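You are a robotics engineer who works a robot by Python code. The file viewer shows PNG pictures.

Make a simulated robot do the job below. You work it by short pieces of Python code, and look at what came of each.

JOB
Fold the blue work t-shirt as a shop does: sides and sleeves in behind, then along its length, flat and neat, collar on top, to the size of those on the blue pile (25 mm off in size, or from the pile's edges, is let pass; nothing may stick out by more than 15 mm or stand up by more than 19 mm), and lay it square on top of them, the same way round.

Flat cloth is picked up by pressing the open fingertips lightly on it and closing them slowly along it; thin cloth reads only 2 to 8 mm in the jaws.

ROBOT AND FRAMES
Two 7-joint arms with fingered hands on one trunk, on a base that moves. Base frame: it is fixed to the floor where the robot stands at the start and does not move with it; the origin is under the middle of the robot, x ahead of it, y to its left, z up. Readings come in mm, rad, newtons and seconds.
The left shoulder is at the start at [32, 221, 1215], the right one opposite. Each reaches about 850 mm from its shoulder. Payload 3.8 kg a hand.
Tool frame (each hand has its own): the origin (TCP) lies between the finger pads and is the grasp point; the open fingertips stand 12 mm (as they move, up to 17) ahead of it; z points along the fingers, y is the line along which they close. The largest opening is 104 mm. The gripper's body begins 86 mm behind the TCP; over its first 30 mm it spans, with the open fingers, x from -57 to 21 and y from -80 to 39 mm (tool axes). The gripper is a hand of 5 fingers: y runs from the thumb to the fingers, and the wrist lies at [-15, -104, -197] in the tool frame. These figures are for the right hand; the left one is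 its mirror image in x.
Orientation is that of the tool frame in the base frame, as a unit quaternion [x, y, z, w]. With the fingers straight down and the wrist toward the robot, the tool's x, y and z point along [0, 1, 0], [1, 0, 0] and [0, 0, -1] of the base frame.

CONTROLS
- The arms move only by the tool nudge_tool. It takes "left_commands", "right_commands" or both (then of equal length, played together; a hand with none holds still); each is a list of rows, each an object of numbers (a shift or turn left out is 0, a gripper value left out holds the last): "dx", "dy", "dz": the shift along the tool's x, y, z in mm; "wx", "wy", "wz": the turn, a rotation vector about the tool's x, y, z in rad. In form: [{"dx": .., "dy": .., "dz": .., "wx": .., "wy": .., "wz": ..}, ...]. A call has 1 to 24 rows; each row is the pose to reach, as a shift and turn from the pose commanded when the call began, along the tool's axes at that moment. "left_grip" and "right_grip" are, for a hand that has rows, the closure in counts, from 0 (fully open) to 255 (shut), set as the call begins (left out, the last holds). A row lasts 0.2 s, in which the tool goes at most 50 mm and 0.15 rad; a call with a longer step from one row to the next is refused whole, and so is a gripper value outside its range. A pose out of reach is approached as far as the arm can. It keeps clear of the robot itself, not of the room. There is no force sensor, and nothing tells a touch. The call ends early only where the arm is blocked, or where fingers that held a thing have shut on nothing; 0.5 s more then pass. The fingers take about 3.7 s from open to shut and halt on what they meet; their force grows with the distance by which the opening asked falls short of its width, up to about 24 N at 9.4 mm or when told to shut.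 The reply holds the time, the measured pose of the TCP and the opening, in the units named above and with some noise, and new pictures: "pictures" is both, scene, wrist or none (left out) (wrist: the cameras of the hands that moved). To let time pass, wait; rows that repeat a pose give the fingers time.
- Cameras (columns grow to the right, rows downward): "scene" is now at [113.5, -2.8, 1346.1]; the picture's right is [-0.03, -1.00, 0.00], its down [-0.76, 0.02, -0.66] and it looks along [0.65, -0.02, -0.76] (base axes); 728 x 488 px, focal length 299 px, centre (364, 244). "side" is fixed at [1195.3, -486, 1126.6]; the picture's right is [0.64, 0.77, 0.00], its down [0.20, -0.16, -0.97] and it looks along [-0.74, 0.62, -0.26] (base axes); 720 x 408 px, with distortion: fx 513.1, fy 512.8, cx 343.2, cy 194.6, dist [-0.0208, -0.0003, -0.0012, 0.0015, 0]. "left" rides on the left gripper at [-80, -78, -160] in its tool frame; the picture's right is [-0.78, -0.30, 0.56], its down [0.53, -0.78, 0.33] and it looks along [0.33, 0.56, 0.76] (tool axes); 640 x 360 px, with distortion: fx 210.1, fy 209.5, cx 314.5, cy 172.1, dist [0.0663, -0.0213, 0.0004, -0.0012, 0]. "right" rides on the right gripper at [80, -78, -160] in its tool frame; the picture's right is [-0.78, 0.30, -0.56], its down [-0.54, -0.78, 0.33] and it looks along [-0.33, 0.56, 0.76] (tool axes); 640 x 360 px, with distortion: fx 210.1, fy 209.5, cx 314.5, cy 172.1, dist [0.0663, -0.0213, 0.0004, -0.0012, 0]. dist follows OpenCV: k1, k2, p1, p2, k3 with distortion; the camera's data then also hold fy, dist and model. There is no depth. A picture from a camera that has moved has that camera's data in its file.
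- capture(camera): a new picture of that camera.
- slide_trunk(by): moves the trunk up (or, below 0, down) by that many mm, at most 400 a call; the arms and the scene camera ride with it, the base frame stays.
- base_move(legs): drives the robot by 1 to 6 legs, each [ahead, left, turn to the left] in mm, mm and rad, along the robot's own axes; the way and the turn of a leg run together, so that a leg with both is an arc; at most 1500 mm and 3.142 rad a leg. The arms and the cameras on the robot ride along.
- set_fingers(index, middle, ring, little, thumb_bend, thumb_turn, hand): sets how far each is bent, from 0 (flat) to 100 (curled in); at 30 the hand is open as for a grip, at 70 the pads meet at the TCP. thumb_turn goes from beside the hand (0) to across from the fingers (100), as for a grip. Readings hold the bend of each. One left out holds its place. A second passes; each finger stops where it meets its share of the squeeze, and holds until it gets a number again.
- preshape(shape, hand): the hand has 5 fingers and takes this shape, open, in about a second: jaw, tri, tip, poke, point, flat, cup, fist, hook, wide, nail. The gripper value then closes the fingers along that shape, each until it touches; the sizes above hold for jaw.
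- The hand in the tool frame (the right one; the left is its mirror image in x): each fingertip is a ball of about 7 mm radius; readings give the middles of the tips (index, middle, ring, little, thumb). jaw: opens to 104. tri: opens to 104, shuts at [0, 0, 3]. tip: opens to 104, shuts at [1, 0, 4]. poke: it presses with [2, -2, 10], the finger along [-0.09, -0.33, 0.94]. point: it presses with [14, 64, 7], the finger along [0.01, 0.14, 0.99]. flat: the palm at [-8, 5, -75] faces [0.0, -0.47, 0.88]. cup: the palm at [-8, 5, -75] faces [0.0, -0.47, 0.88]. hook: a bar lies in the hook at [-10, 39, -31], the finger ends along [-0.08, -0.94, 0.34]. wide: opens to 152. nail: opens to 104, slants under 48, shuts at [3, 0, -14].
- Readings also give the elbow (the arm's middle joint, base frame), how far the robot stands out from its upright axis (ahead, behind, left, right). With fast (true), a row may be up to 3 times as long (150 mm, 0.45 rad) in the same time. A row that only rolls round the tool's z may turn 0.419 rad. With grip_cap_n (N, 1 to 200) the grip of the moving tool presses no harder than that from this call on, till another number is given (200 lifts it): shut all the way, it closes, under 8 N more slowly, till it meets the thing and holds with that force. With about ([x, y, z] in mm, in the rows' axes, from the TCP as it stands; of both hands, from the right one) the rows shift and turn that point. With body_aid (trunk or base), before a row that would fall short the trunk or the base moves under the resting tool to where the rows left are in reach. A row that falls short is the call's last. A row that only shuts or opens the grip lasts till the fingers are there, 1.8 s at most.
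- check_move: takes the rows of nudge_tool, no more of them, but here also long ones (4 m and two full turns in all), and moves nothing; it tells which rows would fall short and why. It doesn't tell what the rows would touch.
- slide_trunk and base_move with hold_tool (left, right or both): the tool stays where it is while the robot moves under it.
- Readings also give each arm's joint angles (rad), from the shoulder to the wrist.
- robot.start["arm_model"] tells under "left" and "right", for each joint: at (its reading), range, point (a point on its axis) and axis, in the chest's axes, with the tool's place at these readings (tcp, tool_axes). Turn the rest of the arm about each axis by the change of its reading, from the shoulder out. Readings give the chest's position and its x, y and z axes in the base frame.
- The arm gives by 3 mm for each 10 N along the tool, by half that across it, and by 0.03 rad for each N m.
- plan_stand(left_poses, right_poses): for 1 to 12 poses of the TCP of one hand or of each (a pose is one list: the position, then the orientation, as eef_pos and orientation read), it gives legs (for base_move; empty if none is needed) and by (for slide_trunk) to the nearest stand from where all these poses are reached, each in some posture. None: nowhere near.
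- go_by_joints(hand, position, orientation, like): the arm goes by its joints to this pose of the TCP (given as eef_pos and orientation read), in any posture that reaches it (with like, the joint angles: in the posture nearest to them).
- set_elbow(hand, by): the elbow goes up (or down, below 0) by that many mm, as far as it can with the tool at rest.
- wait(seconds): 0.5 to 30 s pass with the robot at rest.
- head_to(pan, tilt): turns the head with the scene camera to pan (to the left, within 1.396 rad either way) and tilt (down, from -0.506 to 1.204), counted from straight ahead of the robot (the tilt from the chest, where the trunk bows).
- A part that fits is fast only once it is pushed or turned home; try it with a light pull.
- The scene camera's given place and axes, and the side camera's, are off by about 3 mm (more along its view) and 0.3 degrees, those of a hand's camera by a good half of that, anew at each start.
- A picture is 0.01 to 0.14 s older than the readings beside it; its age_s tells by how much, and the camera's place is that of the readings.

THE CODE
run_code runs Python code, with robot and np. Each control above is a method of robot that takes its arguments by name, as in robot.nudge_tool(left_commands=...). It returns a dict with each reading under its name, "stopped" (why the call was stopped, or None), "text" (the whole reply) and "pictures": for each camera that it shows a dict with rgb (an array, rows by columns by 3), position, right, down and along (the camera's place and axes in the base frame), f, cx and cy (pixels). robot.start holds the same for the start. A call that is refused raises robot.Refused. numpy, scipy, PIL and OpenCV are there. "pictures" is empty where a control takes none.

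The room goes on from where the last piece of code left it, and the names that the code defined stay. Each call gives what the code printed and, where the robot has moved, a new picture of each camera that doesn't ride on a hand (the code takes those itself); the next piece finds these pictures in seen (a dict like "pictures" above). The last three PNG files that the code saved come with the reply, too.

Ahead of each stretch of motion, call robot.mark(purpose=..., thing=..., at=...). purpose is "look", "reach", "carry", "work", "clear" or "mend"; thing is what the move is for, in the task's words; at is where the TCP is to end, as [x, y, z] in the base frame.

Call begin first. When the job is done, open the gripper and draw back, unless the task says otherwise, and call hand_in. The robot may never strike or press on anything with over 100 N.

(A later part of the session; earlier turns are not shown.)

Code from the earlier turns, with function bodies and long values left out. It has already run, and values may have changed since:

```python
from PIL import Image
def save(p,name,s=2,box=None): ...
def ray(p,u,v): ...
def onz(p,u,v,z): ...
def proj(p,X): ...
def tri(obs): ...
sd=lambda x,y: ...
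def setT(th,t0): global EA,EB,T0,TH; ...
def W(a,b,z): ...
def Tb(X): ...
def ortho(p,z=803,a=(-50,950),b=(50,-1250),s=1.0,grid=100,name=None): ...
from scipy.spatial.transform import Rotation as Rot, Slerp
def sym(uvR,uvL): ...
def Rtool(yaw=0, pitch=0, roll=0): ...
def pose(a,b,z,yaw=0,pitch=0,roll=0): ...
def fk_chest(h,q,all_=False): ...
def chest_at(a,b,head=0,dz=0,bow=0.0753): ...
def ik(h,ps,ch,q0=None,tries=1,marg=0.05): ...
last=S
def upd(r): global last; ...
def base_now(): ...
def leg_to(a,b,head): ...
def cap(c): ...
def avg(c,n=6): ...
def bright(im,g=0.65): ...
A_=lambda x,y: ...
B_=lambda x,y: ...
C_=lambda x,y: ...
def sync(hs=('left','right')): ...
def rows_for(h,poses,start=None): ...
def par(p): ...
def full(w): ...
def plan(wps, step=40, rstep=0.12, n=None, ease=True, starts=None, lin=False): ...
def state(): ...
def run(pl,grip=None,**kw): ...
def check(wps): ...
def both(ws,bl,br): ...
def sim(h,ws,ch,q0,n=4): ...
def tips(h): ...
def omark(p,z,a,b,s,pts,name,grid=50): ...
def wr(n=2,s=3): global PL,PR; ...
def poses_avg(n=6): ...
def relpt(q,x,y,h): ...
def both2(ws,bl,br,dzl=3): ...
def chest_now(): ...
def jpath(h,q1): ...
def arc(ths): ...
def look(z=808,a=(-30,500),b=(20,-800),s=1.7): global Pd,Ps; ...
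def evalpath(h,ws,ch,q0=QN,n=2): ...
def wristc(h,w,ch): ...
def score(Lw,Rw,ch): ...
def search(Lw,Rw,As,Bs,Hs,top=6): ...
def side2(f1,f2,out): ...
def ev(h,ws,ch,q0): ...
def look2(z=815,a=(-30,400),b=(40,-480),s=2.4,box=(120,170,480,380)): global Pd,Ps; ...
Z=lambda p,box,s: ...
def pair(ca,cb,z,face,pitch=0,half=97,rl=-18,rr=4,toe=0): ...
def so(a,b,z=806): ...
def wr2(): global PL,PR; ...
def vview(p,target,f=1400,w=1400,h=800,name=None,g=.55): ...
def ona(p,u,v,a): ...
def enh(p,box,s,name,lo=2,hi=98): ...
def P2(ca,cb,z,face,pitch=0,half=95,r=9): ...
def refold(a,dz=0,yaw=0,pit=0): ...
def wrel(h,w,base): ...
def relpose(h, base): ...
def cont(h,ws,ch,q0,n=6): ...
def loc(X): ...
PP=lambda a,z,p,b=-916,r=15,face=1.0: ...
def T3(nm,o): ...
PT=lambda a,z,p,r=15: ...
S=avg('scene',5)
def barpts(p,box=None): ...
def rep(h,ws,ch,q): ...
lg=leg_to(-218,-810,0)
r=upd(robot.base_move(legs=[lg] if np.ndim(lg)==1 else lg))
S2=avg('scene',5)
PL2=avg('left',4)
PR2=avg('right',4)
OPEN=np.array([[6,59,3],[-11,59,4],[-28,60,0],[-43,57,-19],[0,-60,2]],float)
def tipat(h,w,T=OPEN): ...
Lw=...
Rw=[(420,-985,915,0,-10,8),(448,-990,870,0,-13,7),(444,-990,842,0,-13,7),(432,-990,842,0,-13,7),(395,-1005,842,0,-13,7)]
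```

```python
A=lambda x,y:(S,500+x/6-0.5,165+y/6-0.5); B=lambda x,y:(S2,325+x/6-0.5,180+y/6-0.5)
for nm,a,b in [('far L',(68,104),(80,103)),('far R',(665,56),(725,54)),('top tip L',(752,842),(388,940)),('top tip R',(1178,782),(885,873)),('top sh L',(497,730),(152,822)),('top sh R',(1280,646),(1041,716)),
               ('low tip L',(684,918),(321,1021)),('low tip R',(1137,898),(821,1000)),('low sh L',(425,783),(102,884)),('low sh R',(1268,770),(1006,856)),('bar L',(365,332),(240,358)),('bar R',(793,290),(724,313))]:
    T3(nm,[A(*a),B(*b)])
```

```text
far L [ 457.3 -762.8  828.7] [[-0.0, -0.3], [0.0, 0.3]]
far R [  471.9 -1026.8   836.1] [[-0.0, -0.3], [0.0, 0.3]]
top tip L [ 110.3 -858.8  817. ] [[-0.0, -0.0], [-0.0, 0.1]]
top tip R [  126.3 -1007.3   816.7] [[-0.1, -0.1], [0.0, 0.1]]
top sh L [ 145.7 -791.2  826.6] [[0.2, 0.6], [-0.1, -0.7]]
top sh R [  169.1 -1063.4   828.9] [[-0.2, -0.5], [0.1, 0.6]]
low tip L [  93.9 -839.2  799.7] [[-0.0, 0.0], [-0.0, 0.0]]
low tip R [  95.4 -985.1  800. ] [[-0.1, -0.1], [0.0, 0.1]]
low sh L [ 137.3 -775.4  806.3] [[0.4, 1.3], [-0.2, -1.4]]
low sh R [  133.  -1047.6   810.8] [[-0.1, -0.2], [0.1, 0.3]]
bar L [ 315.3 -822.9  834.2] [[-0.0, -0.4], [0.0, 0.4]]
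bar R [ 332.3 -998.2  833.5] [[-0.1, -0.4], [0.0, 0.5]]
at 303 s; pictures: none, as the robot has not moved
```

```python
Lw=[(405,-775,920,0,-10,-14),(430,-797,874,0,-13,-14),(426,-797,846,0,-13,-14)]
Rw=[(420,-985,920,0,-10,8),(445,-990,874,0,-13,7),(441,-990,846,0,-13,7)]
robot.mark(purpose='mend',thing='top shirt of the blue pile',at=list(map(float,W(*Rw[-1][:3]))))
pl=plan({'left':Lw,'right':Rw},step=26); print(len(pl['left']))
run(pl,grip=0)
state(); print(np.round(tips('left')).tolist(),np.round(tips('right')).tolist())
PL3=avg('left',4); PR3=avg('right',4); S3=avg('scene',3)
save(dict(rgb=bright(PL3['rgb'])),'l.png',2.2); save(dict(rgb=bright(PR3['rgb'])),'r.png',2.2)
```

```text
13
left meas [ 426.  -797.7  845.8    0.2  -13.2  -13.9] cmd [ 426. -797.  846.    0.  -13.  -14.] gap 98.7 q [ 1.23  0.18 -1.15  0.92  0.92 -1.1   0.79] elbow [  90. -557. 1073.]
right meas [ 441.7 -991.7  845.5    0.1  -12.6    7.1] cmd [ 441. -990.  846.    0.  -13.    7.] gap 96.7 q [ 1.24  0.49 -1.14  0.99  1.05 -1.1   0.5 ] elbow [   72. -1140.  1084.]
base [-215.1 -811.2    0. ] chest z 1190.9 clock 306.2
[[482.0, -804.0, 831.0], [481.0, -788.0, 826.0], [482.0, -770.0, 824.0], [483.0, -751.0, 840.0], [369.0, -798.0, 857.0]] [[496.0, -986.0, 830.0], [498.0, -1002.0, 827.0], [499.0, -1019.0, 830.0], [499.0, -1037.0, 845.0], [383.0, -992.0, 857.0]]
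at 313 s; pictures: scene, side, l.png, r.png
```

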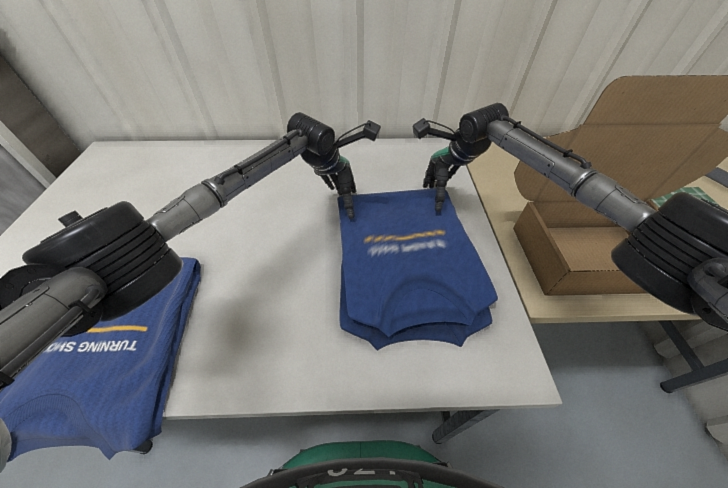

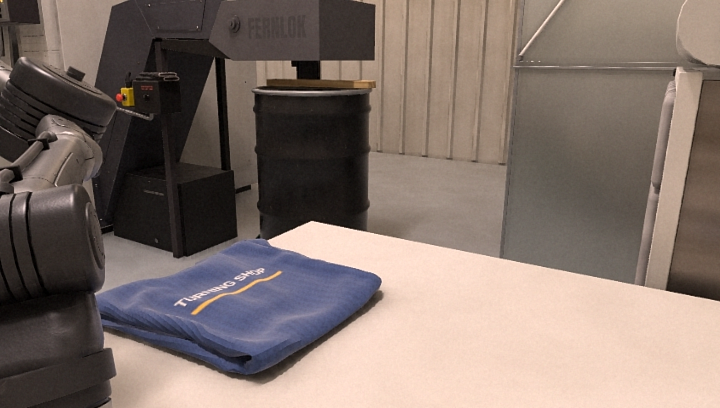

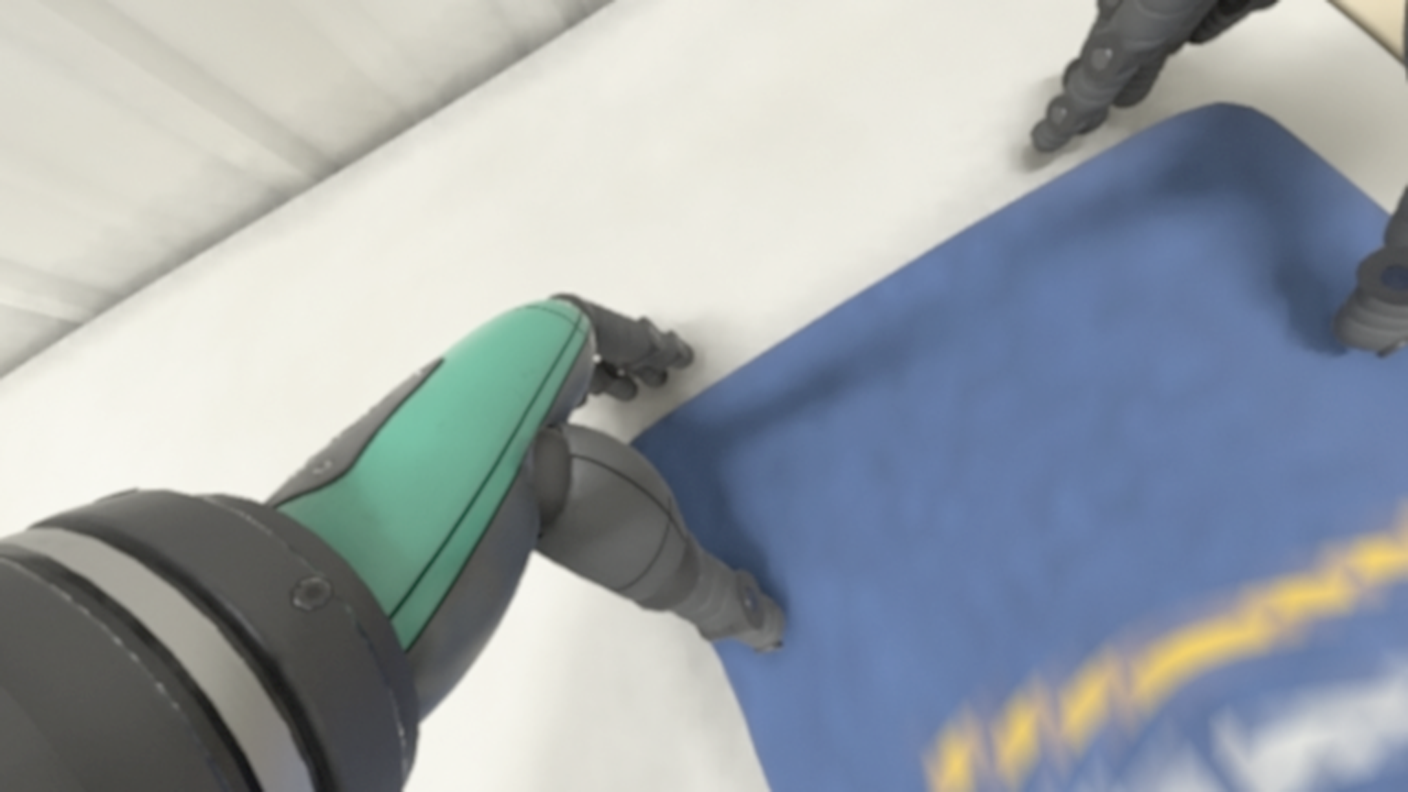

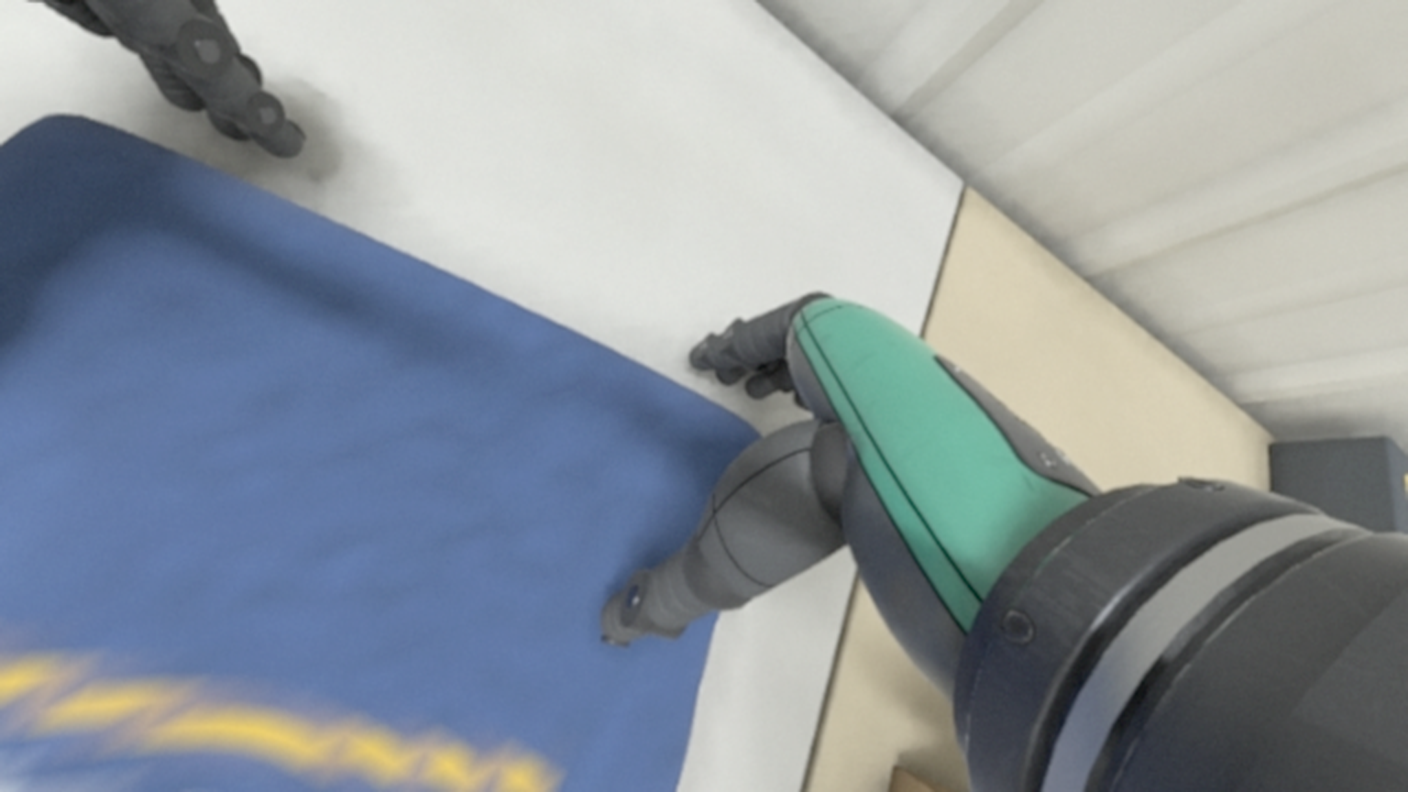

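```python
Lw=[(410,-797,846,0,-13,-14),(403,-808,846,0,-13,-14)]
Rw=[(423,-991,846,0,-13,7),(397,-1002,846,0,-13,7)]
robot.mark(purpose='mend',thing='top shirt of the blue pile',at=list(map(float,W(*Rw[-1][:3]))))
pl=plan({'left':Lw,'right':Rw},step=6); print(len(pl['left']))
run(pl)
state(); print(np.round(tips('left')).tolist(),np.round(tips('right')).tolist())
PL3=avg('left',4); PR3=avg('right',4); S3=avg('scene',4)
wr=Image.new('RGB',(1408,396)); wr.paste(Image.fromarray(bright(PL3['rgb'])).resize((704,396)),(0,0)); wr.paste(Image.fromarray(bright(PR3['rgb'])).resize((704,396)),(704,0)); wr.save('w.png')
save(dict(rgb=bright(S3['rgb'])),'b.png',6,box=(325,180,515,360))
```

```text
10
left meas [ 403.1 -809.3  846.3    0.2  -13.2  -13.9] cmd [ 403. -808.  846.    0.  -13.  -14.] gap 98.7 q [ 1.2   0.23 -1.16  1.08  0.88 -1.14  0.88] elbow [  85. -544. 1064.]
right meas [  397.1 -1003.6   845.5     0.1   -13.1     7. ] cmd [  397. -1002.   846.     0.   -13.     7.] gap 95.5 q [ 1.18  0.67 -1.17  1.28  1.04 -1.13  0.63] elbow [   44. -1188.  1081.]
base [-215.1 -811.2    0. ] chest z 1190.4 clock 316.3
[[459.0, -815.0, 832.0], [458.0, -800.0, 827.0], [459.0, -782.0, 825.0], [460.0, -763.0, 841.0], [346.0, -810.0, 858.0]] [[453.0, -997.0, 830.0], [453.0, -1014.0, 827.0], [454.0, -1031.0, 829.0], [455.0, -1049.0, 845.0], [339.0, -1004.0, 858.0]]
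at 323 s; pictures: scene, side, w.png, b.png
```

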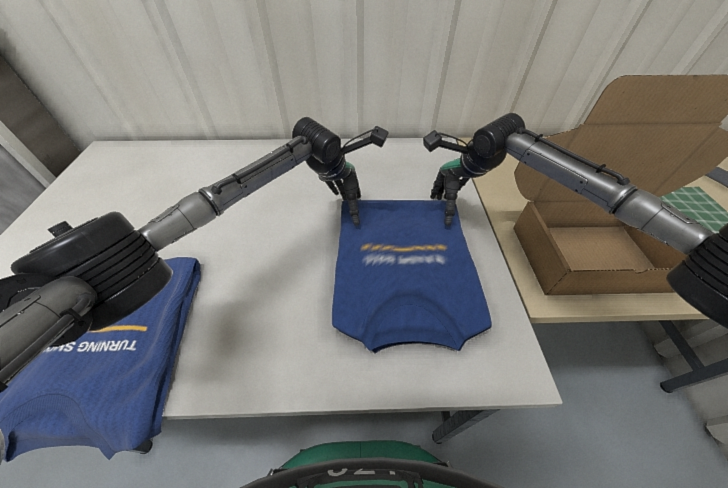

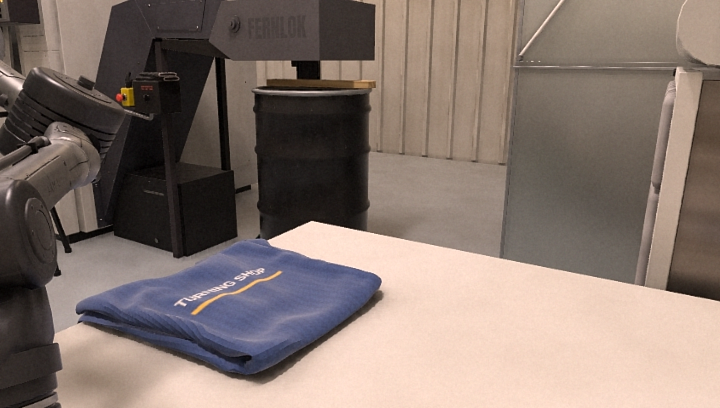

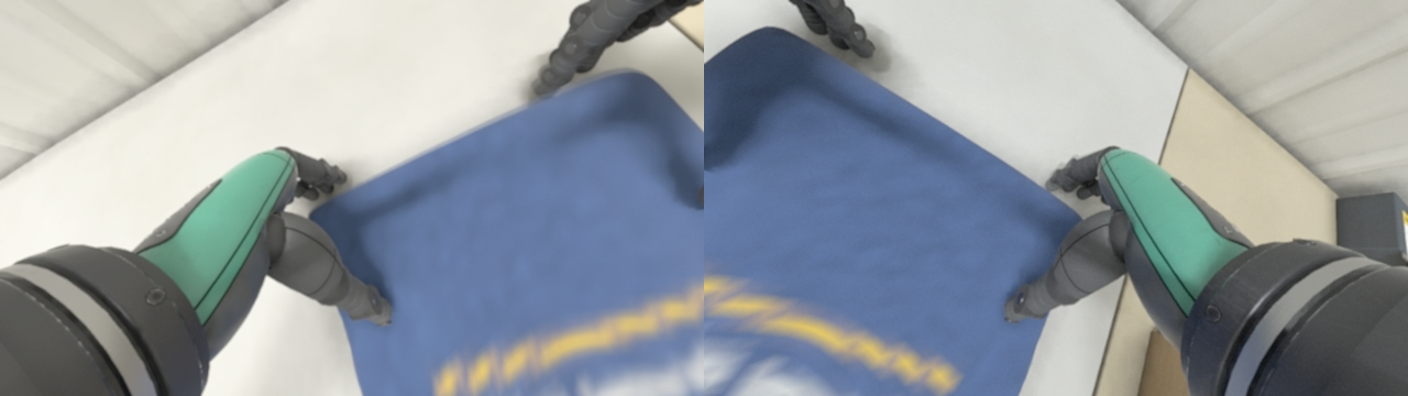

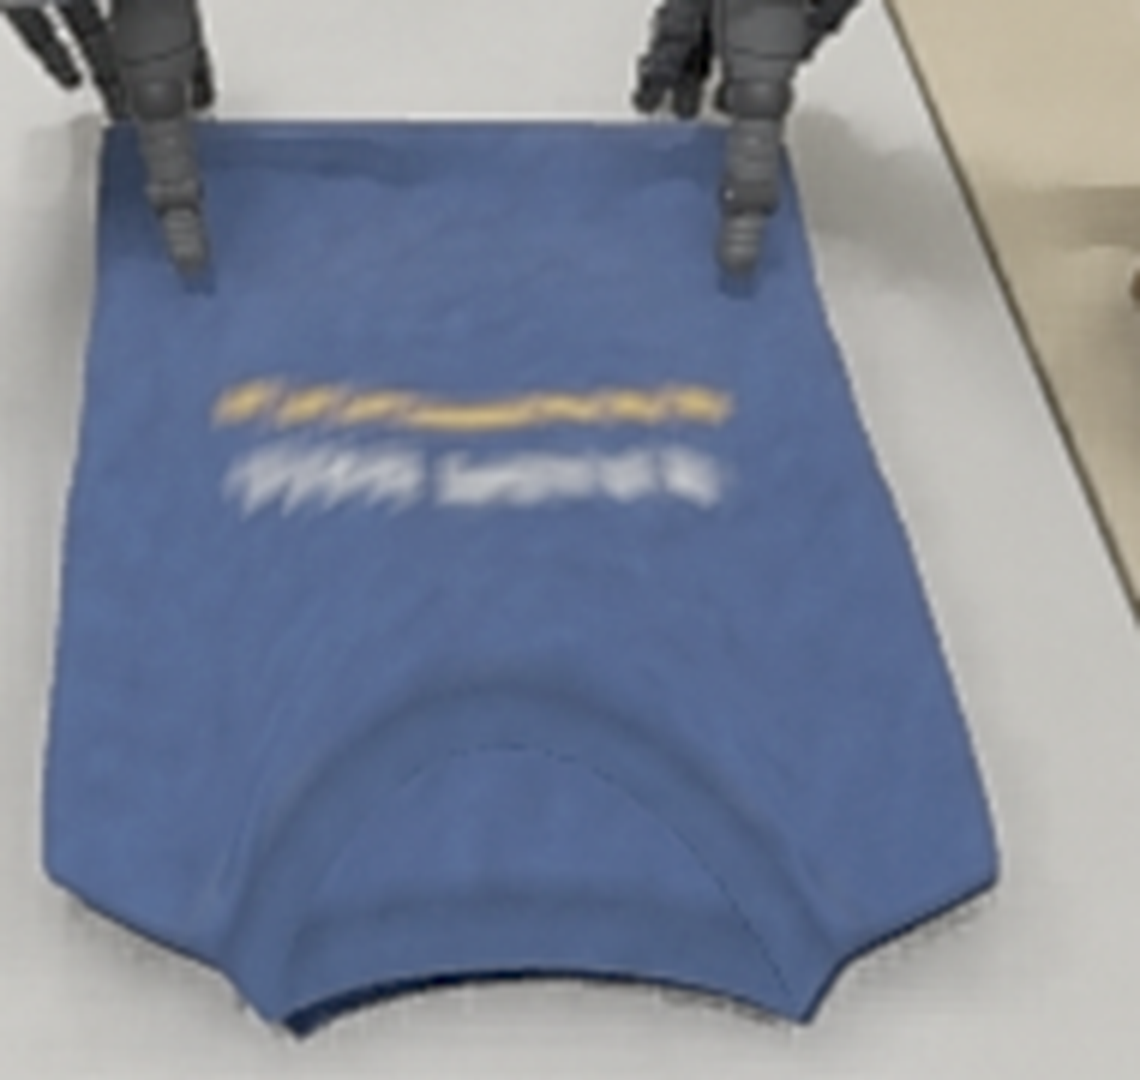

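```python
Lw=[(412,-806,856,0,-13,-14),(400,-770,925,-12,-8,-12),(310,-620,975,-55,5,-5),(250,-551,960,-90,15,0)]
Rw=[(406,-1001,856,0,-13,7),(398,-990,925,5,-8,7),(320,-960,990,35,0,4),(265,-931,1000,60,0,0)]
check({'left':Lw,'right':Rw})
robot.mark(purpose='clear',thing='top shirt of the blue pile',at=list(map(float,W(*Rw[-1][:3]))))
pl=plan({'left':Lw,'right':Rw},step=36,rstep=0.125); print(len(pl['left']))
run({h:v[:4] for h,v in pl.items()}) if False else None
run(pl,grip=120)
state()
S4=avg('scene',5)
save(dict(rgb=bright(S4['rgb'])),'b.png',6,box=(325,180,515,360))
```

```text
every row is in reach
left fingertips at the last pose, as now bent (base frame): [[788.0, -382.0, 973.0], [805.0, -378.0, 972.0], [821.0, -372.0, 975.0], [833.0, -360.0, 994.0], [759.0, -272.0, 943.0]]
right fingertips at the last pose, as now bent (base frame): [[914.0, -624.0, 997.0], [931.0, -627.0, 996.0], [947.0, -630.0, 1000.0], [962.0, -637.0, 1018.0], [896.0, -740.0, 999.0]]
17
left meas [ 249.7 -551.4  961.6  -90.2   15.3    0.1] cmd [ 250. -551.  960.  -90.   15.    0.] gap 55.0 q [ 0.91  1.11 -0.74  1.55  2.13 -1.41 -1.31] elbow [ -57. -333. 1099.]
right meas [ 264.2 -932.   998.9   60.1    0.2   -0.1] cmd [ 265. -931. 1000.   60.   -0.    0.] gap 55.8 q [ 1.24  0.98 -1.03  1.93  1.52 -1.17 -0.19] elbow [   -4. -1255.  1122.]
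base [-215.1 -811.2    0. ] chest z 1189.5 clock 329.7
at 330 s; pictures: scene, side, b.png
```

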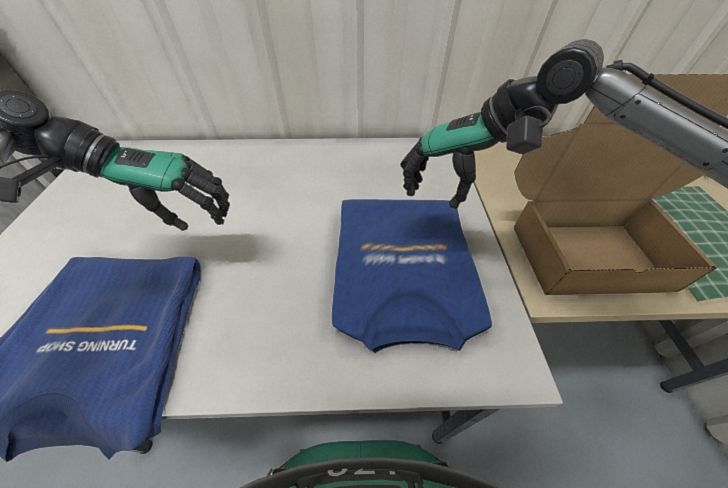

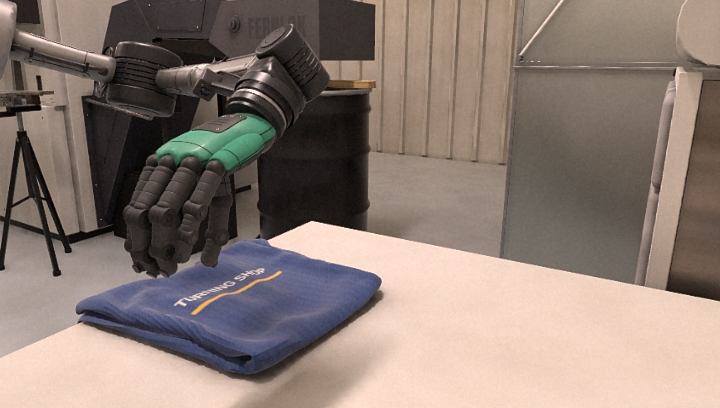

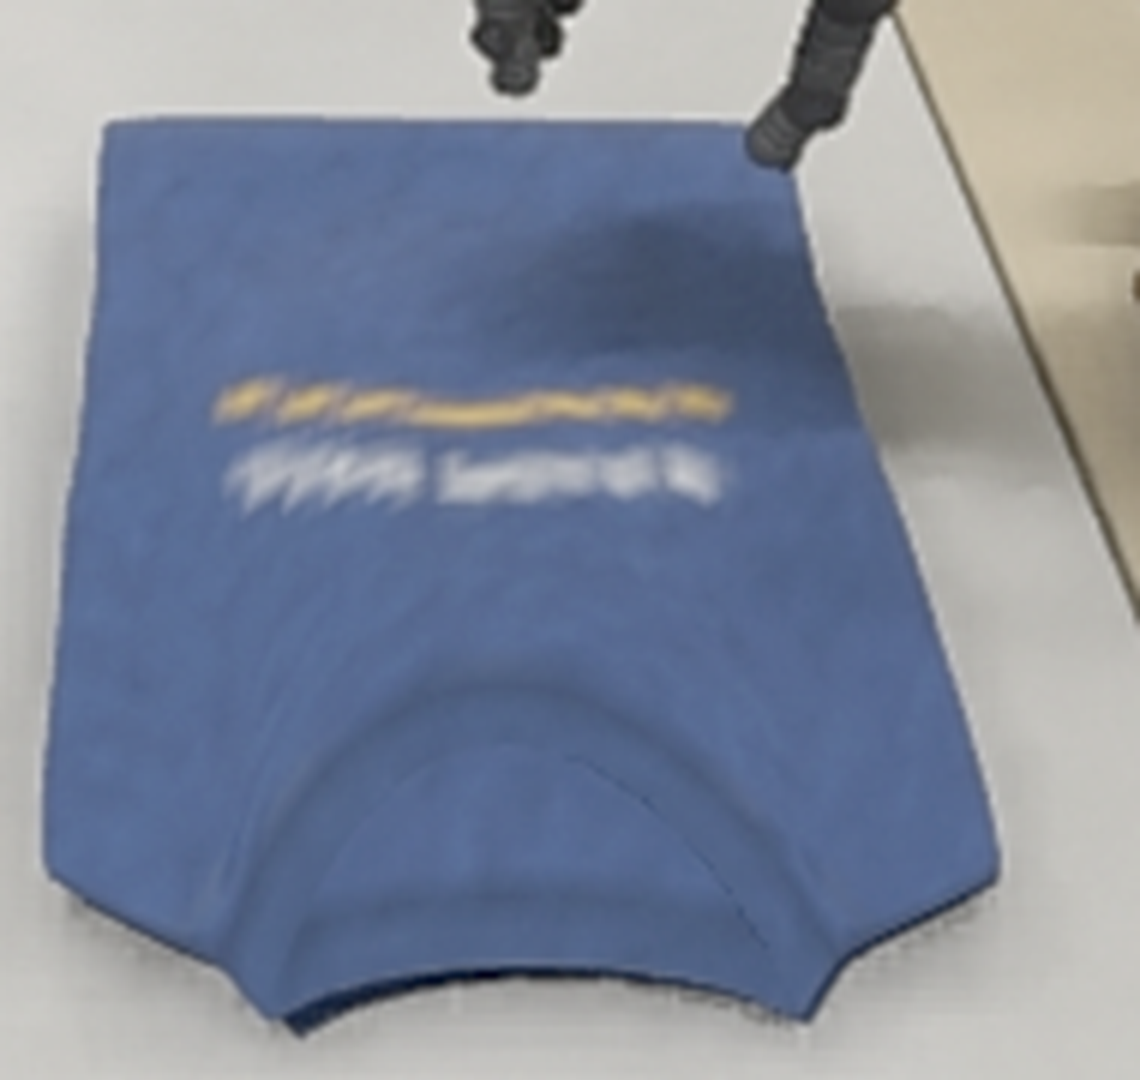

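```python
B=lambda x,y:(325+x/6-0.5,180+y/6-0.5)
for nm,xy,z in [('far L',(105,124),828.7),('far R',(785,128),836),('far mid',(450,120),833),('top tip L',(278,1020),817),('top tip R',(808,1018),817),('top sh L',(48,872),826.6),('top sh R',(999,877),829),('low tip L',(300,1040),800),('low tip R',(808,1027),800),('bar L',(216,408),834),('bar R',(731,408),833.5)]:
    print(nm,np.round(Tb(onz(S4,*B(*xy),z)),1))
robot.mark(purpose='mend',thing='left side flap of the blue work t-shirt',at=list(map(float,W(45,-70,960))))
lg=leg_to(-420,-330,0); print(lg)
r=upd(robot.base_move(legs=[lg])); print(last['stopped'])
sync(); state()
S5=avg('scene',5); PL5=avg('left',5); PR5=avg('right',5)
save(dict(rgb=bright(PL5['rgb'])),'l.png',2.2); save(dict(rgb=bright(PR5['rgb'])),'r.png',2.2)
save(dict(rgb=bright(S5['rgb'])),'b.png',5,box=(250,170,480,340))
```

```text
far L [ 444.5 -774.6  828.7]
far R [  426.7 -1042.4   836. ]
far mid [ 438.3 -911.8  833. ]
top tip L [  87.9 -827.5  817. ]
top tip R [  84.  -975.5  817. ]
top sh L [ 129.3 -762.8  826.6]
top sh R [  118.4 -1035.8   829. ]
low tip L [  88.2 -834.2  800. ]
low tip R [  87.4 -980.5  800. ]
bar L [ 293.5 -815.3  834. ]
bar R [ 288.8 -992.9  833.5]
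[-204.6851582419882, 481.3171437444157, -0.0008407346410206906]
None
left meas [ 45.7 -75.2 960.9 -90.1  15.1  -0.1] cmd [ 45.7 -75.2 960.9 -90.1  15.1  -0.1] gap 55.0 q [ 0.91  1.11 -0.74  1.55  2.13 -1.41 -1.3 ] elbow [-261.  145. 1099.]
right meas [  60.4 -455.4  999.2   60.     0.2    0. ] cmd [  60.4 -455.4  999.2   60.     0.2    0. ] gap 55.8 q [ 1.24  0.98 -1.03  1.93  1.52 -1.18 -0.19] elbow [-209. -778. 1122.]
base [-419.5 -326.7    0.3] chest z 1189.6 clock 333.7
at 334 s; pictures: scene, side, l.png, r.png, b.png
```

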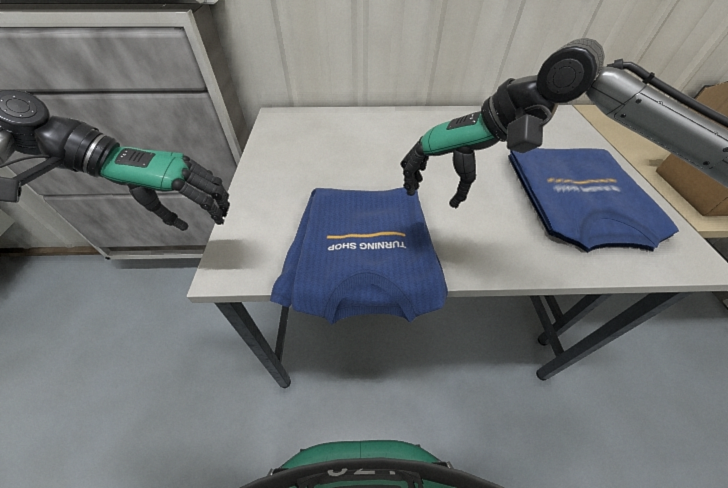

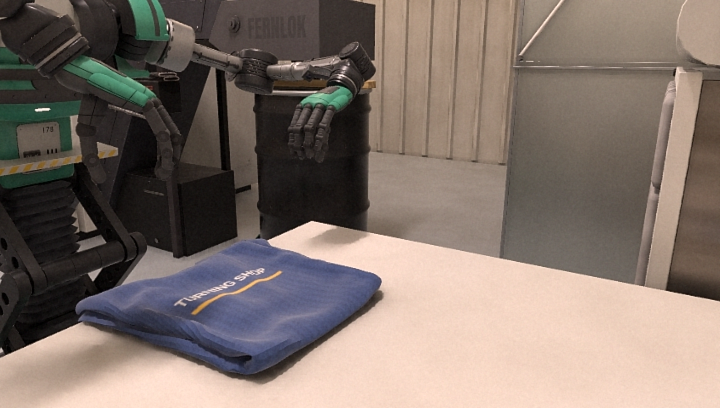

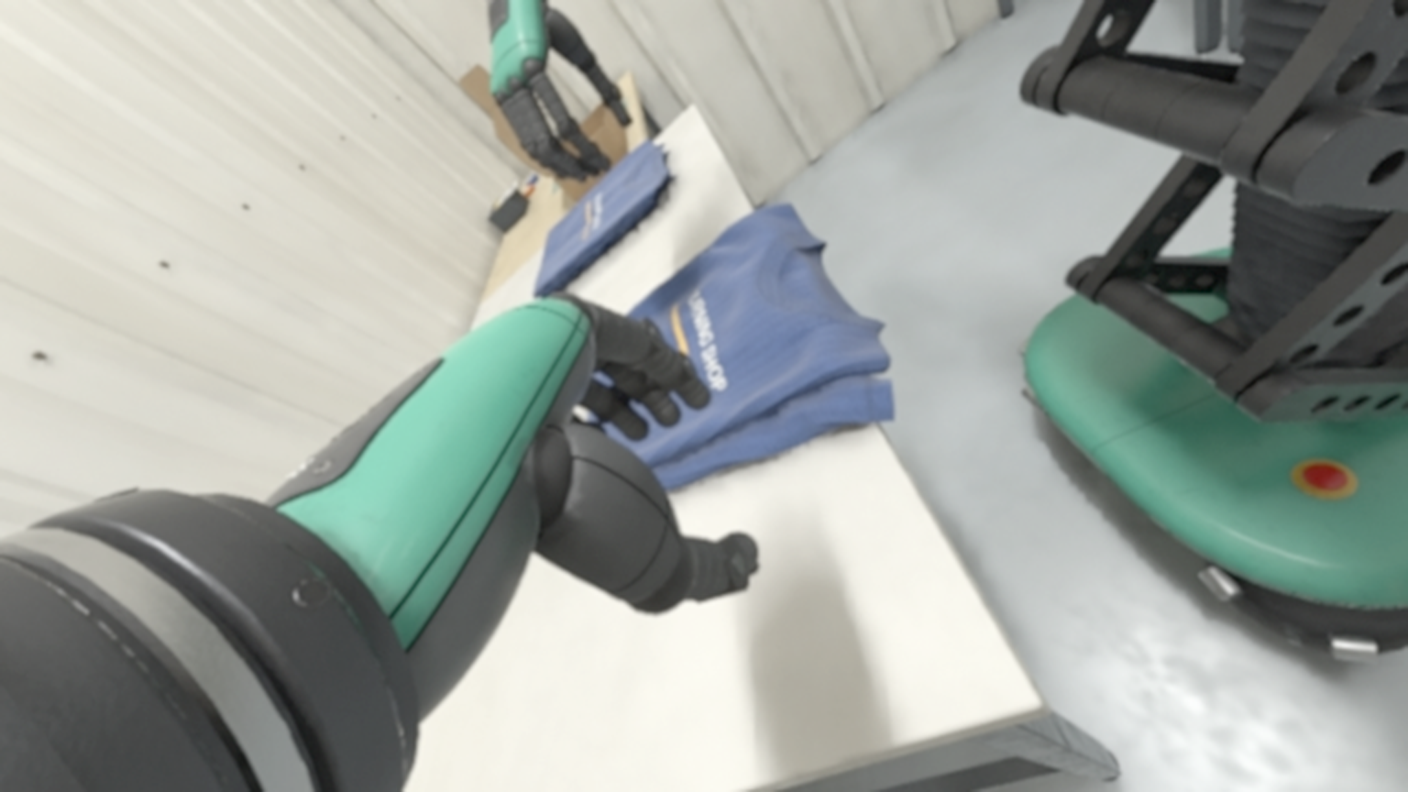

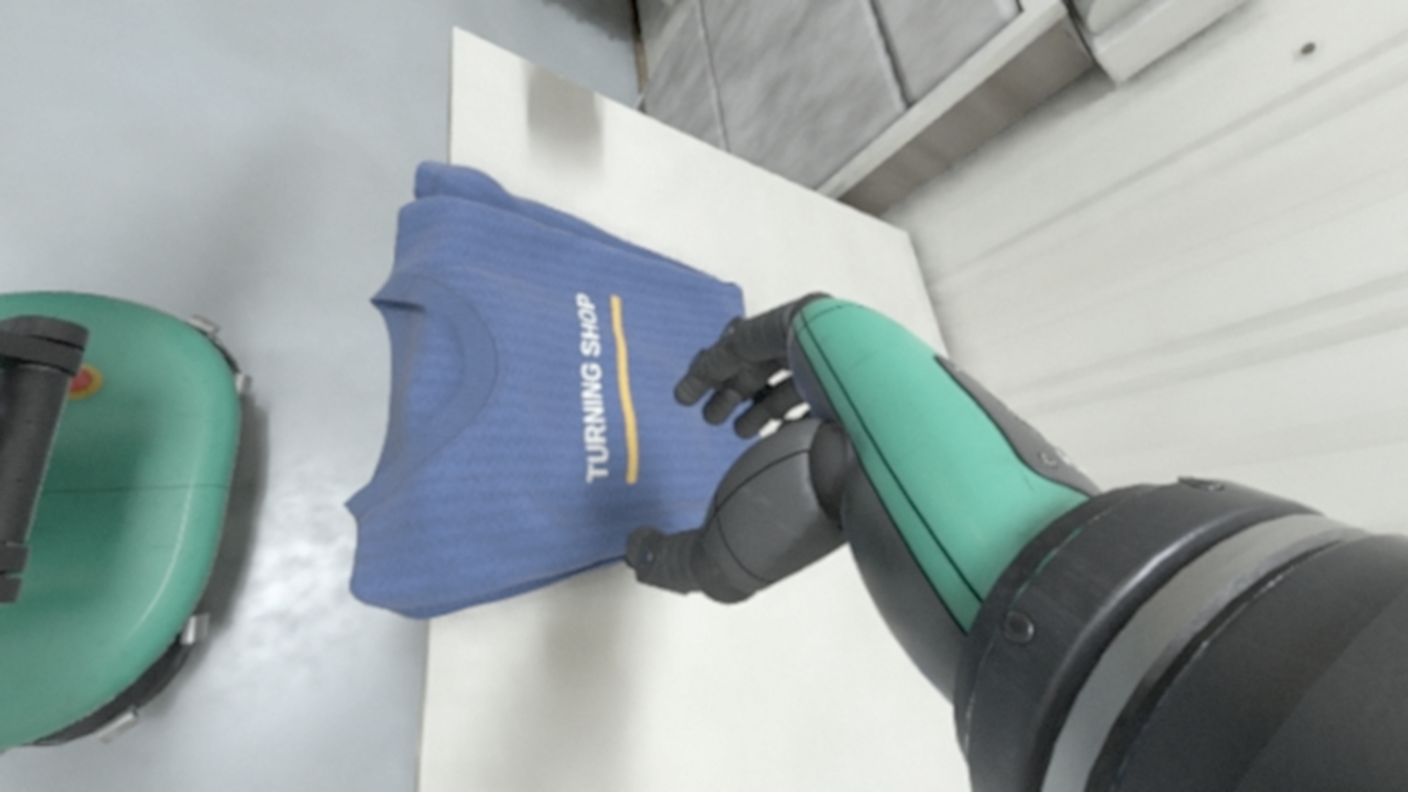

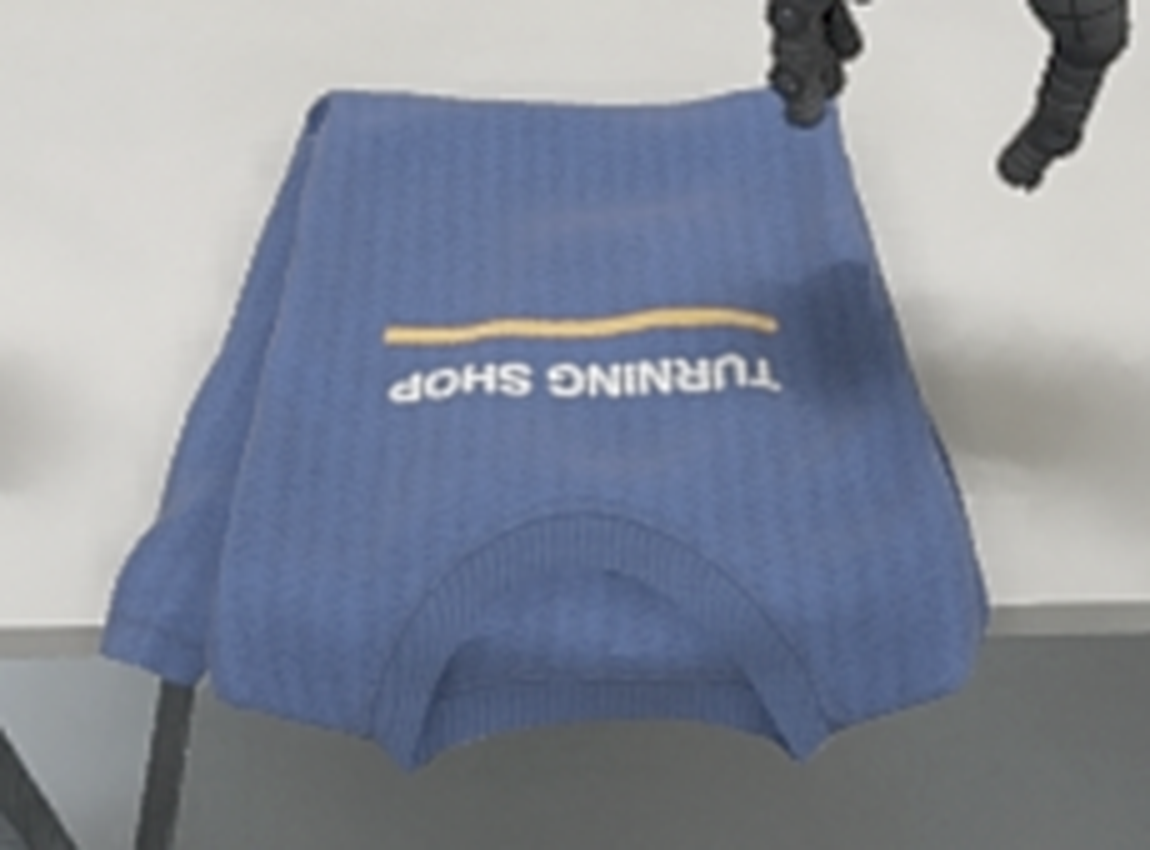

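```python
PL5=avg('left',10); PR5=avg('right',10); S5=avg('scene',10)
enh(PL5,(290,120,420,235),10,'l.png')
enh(PR5,(160,60,300,160),9,'r.png')
enh(S5,(262,215,362,330),9,'b.png')
```

```text
at 334 s; pictures: l.png, r.png, b.png
```

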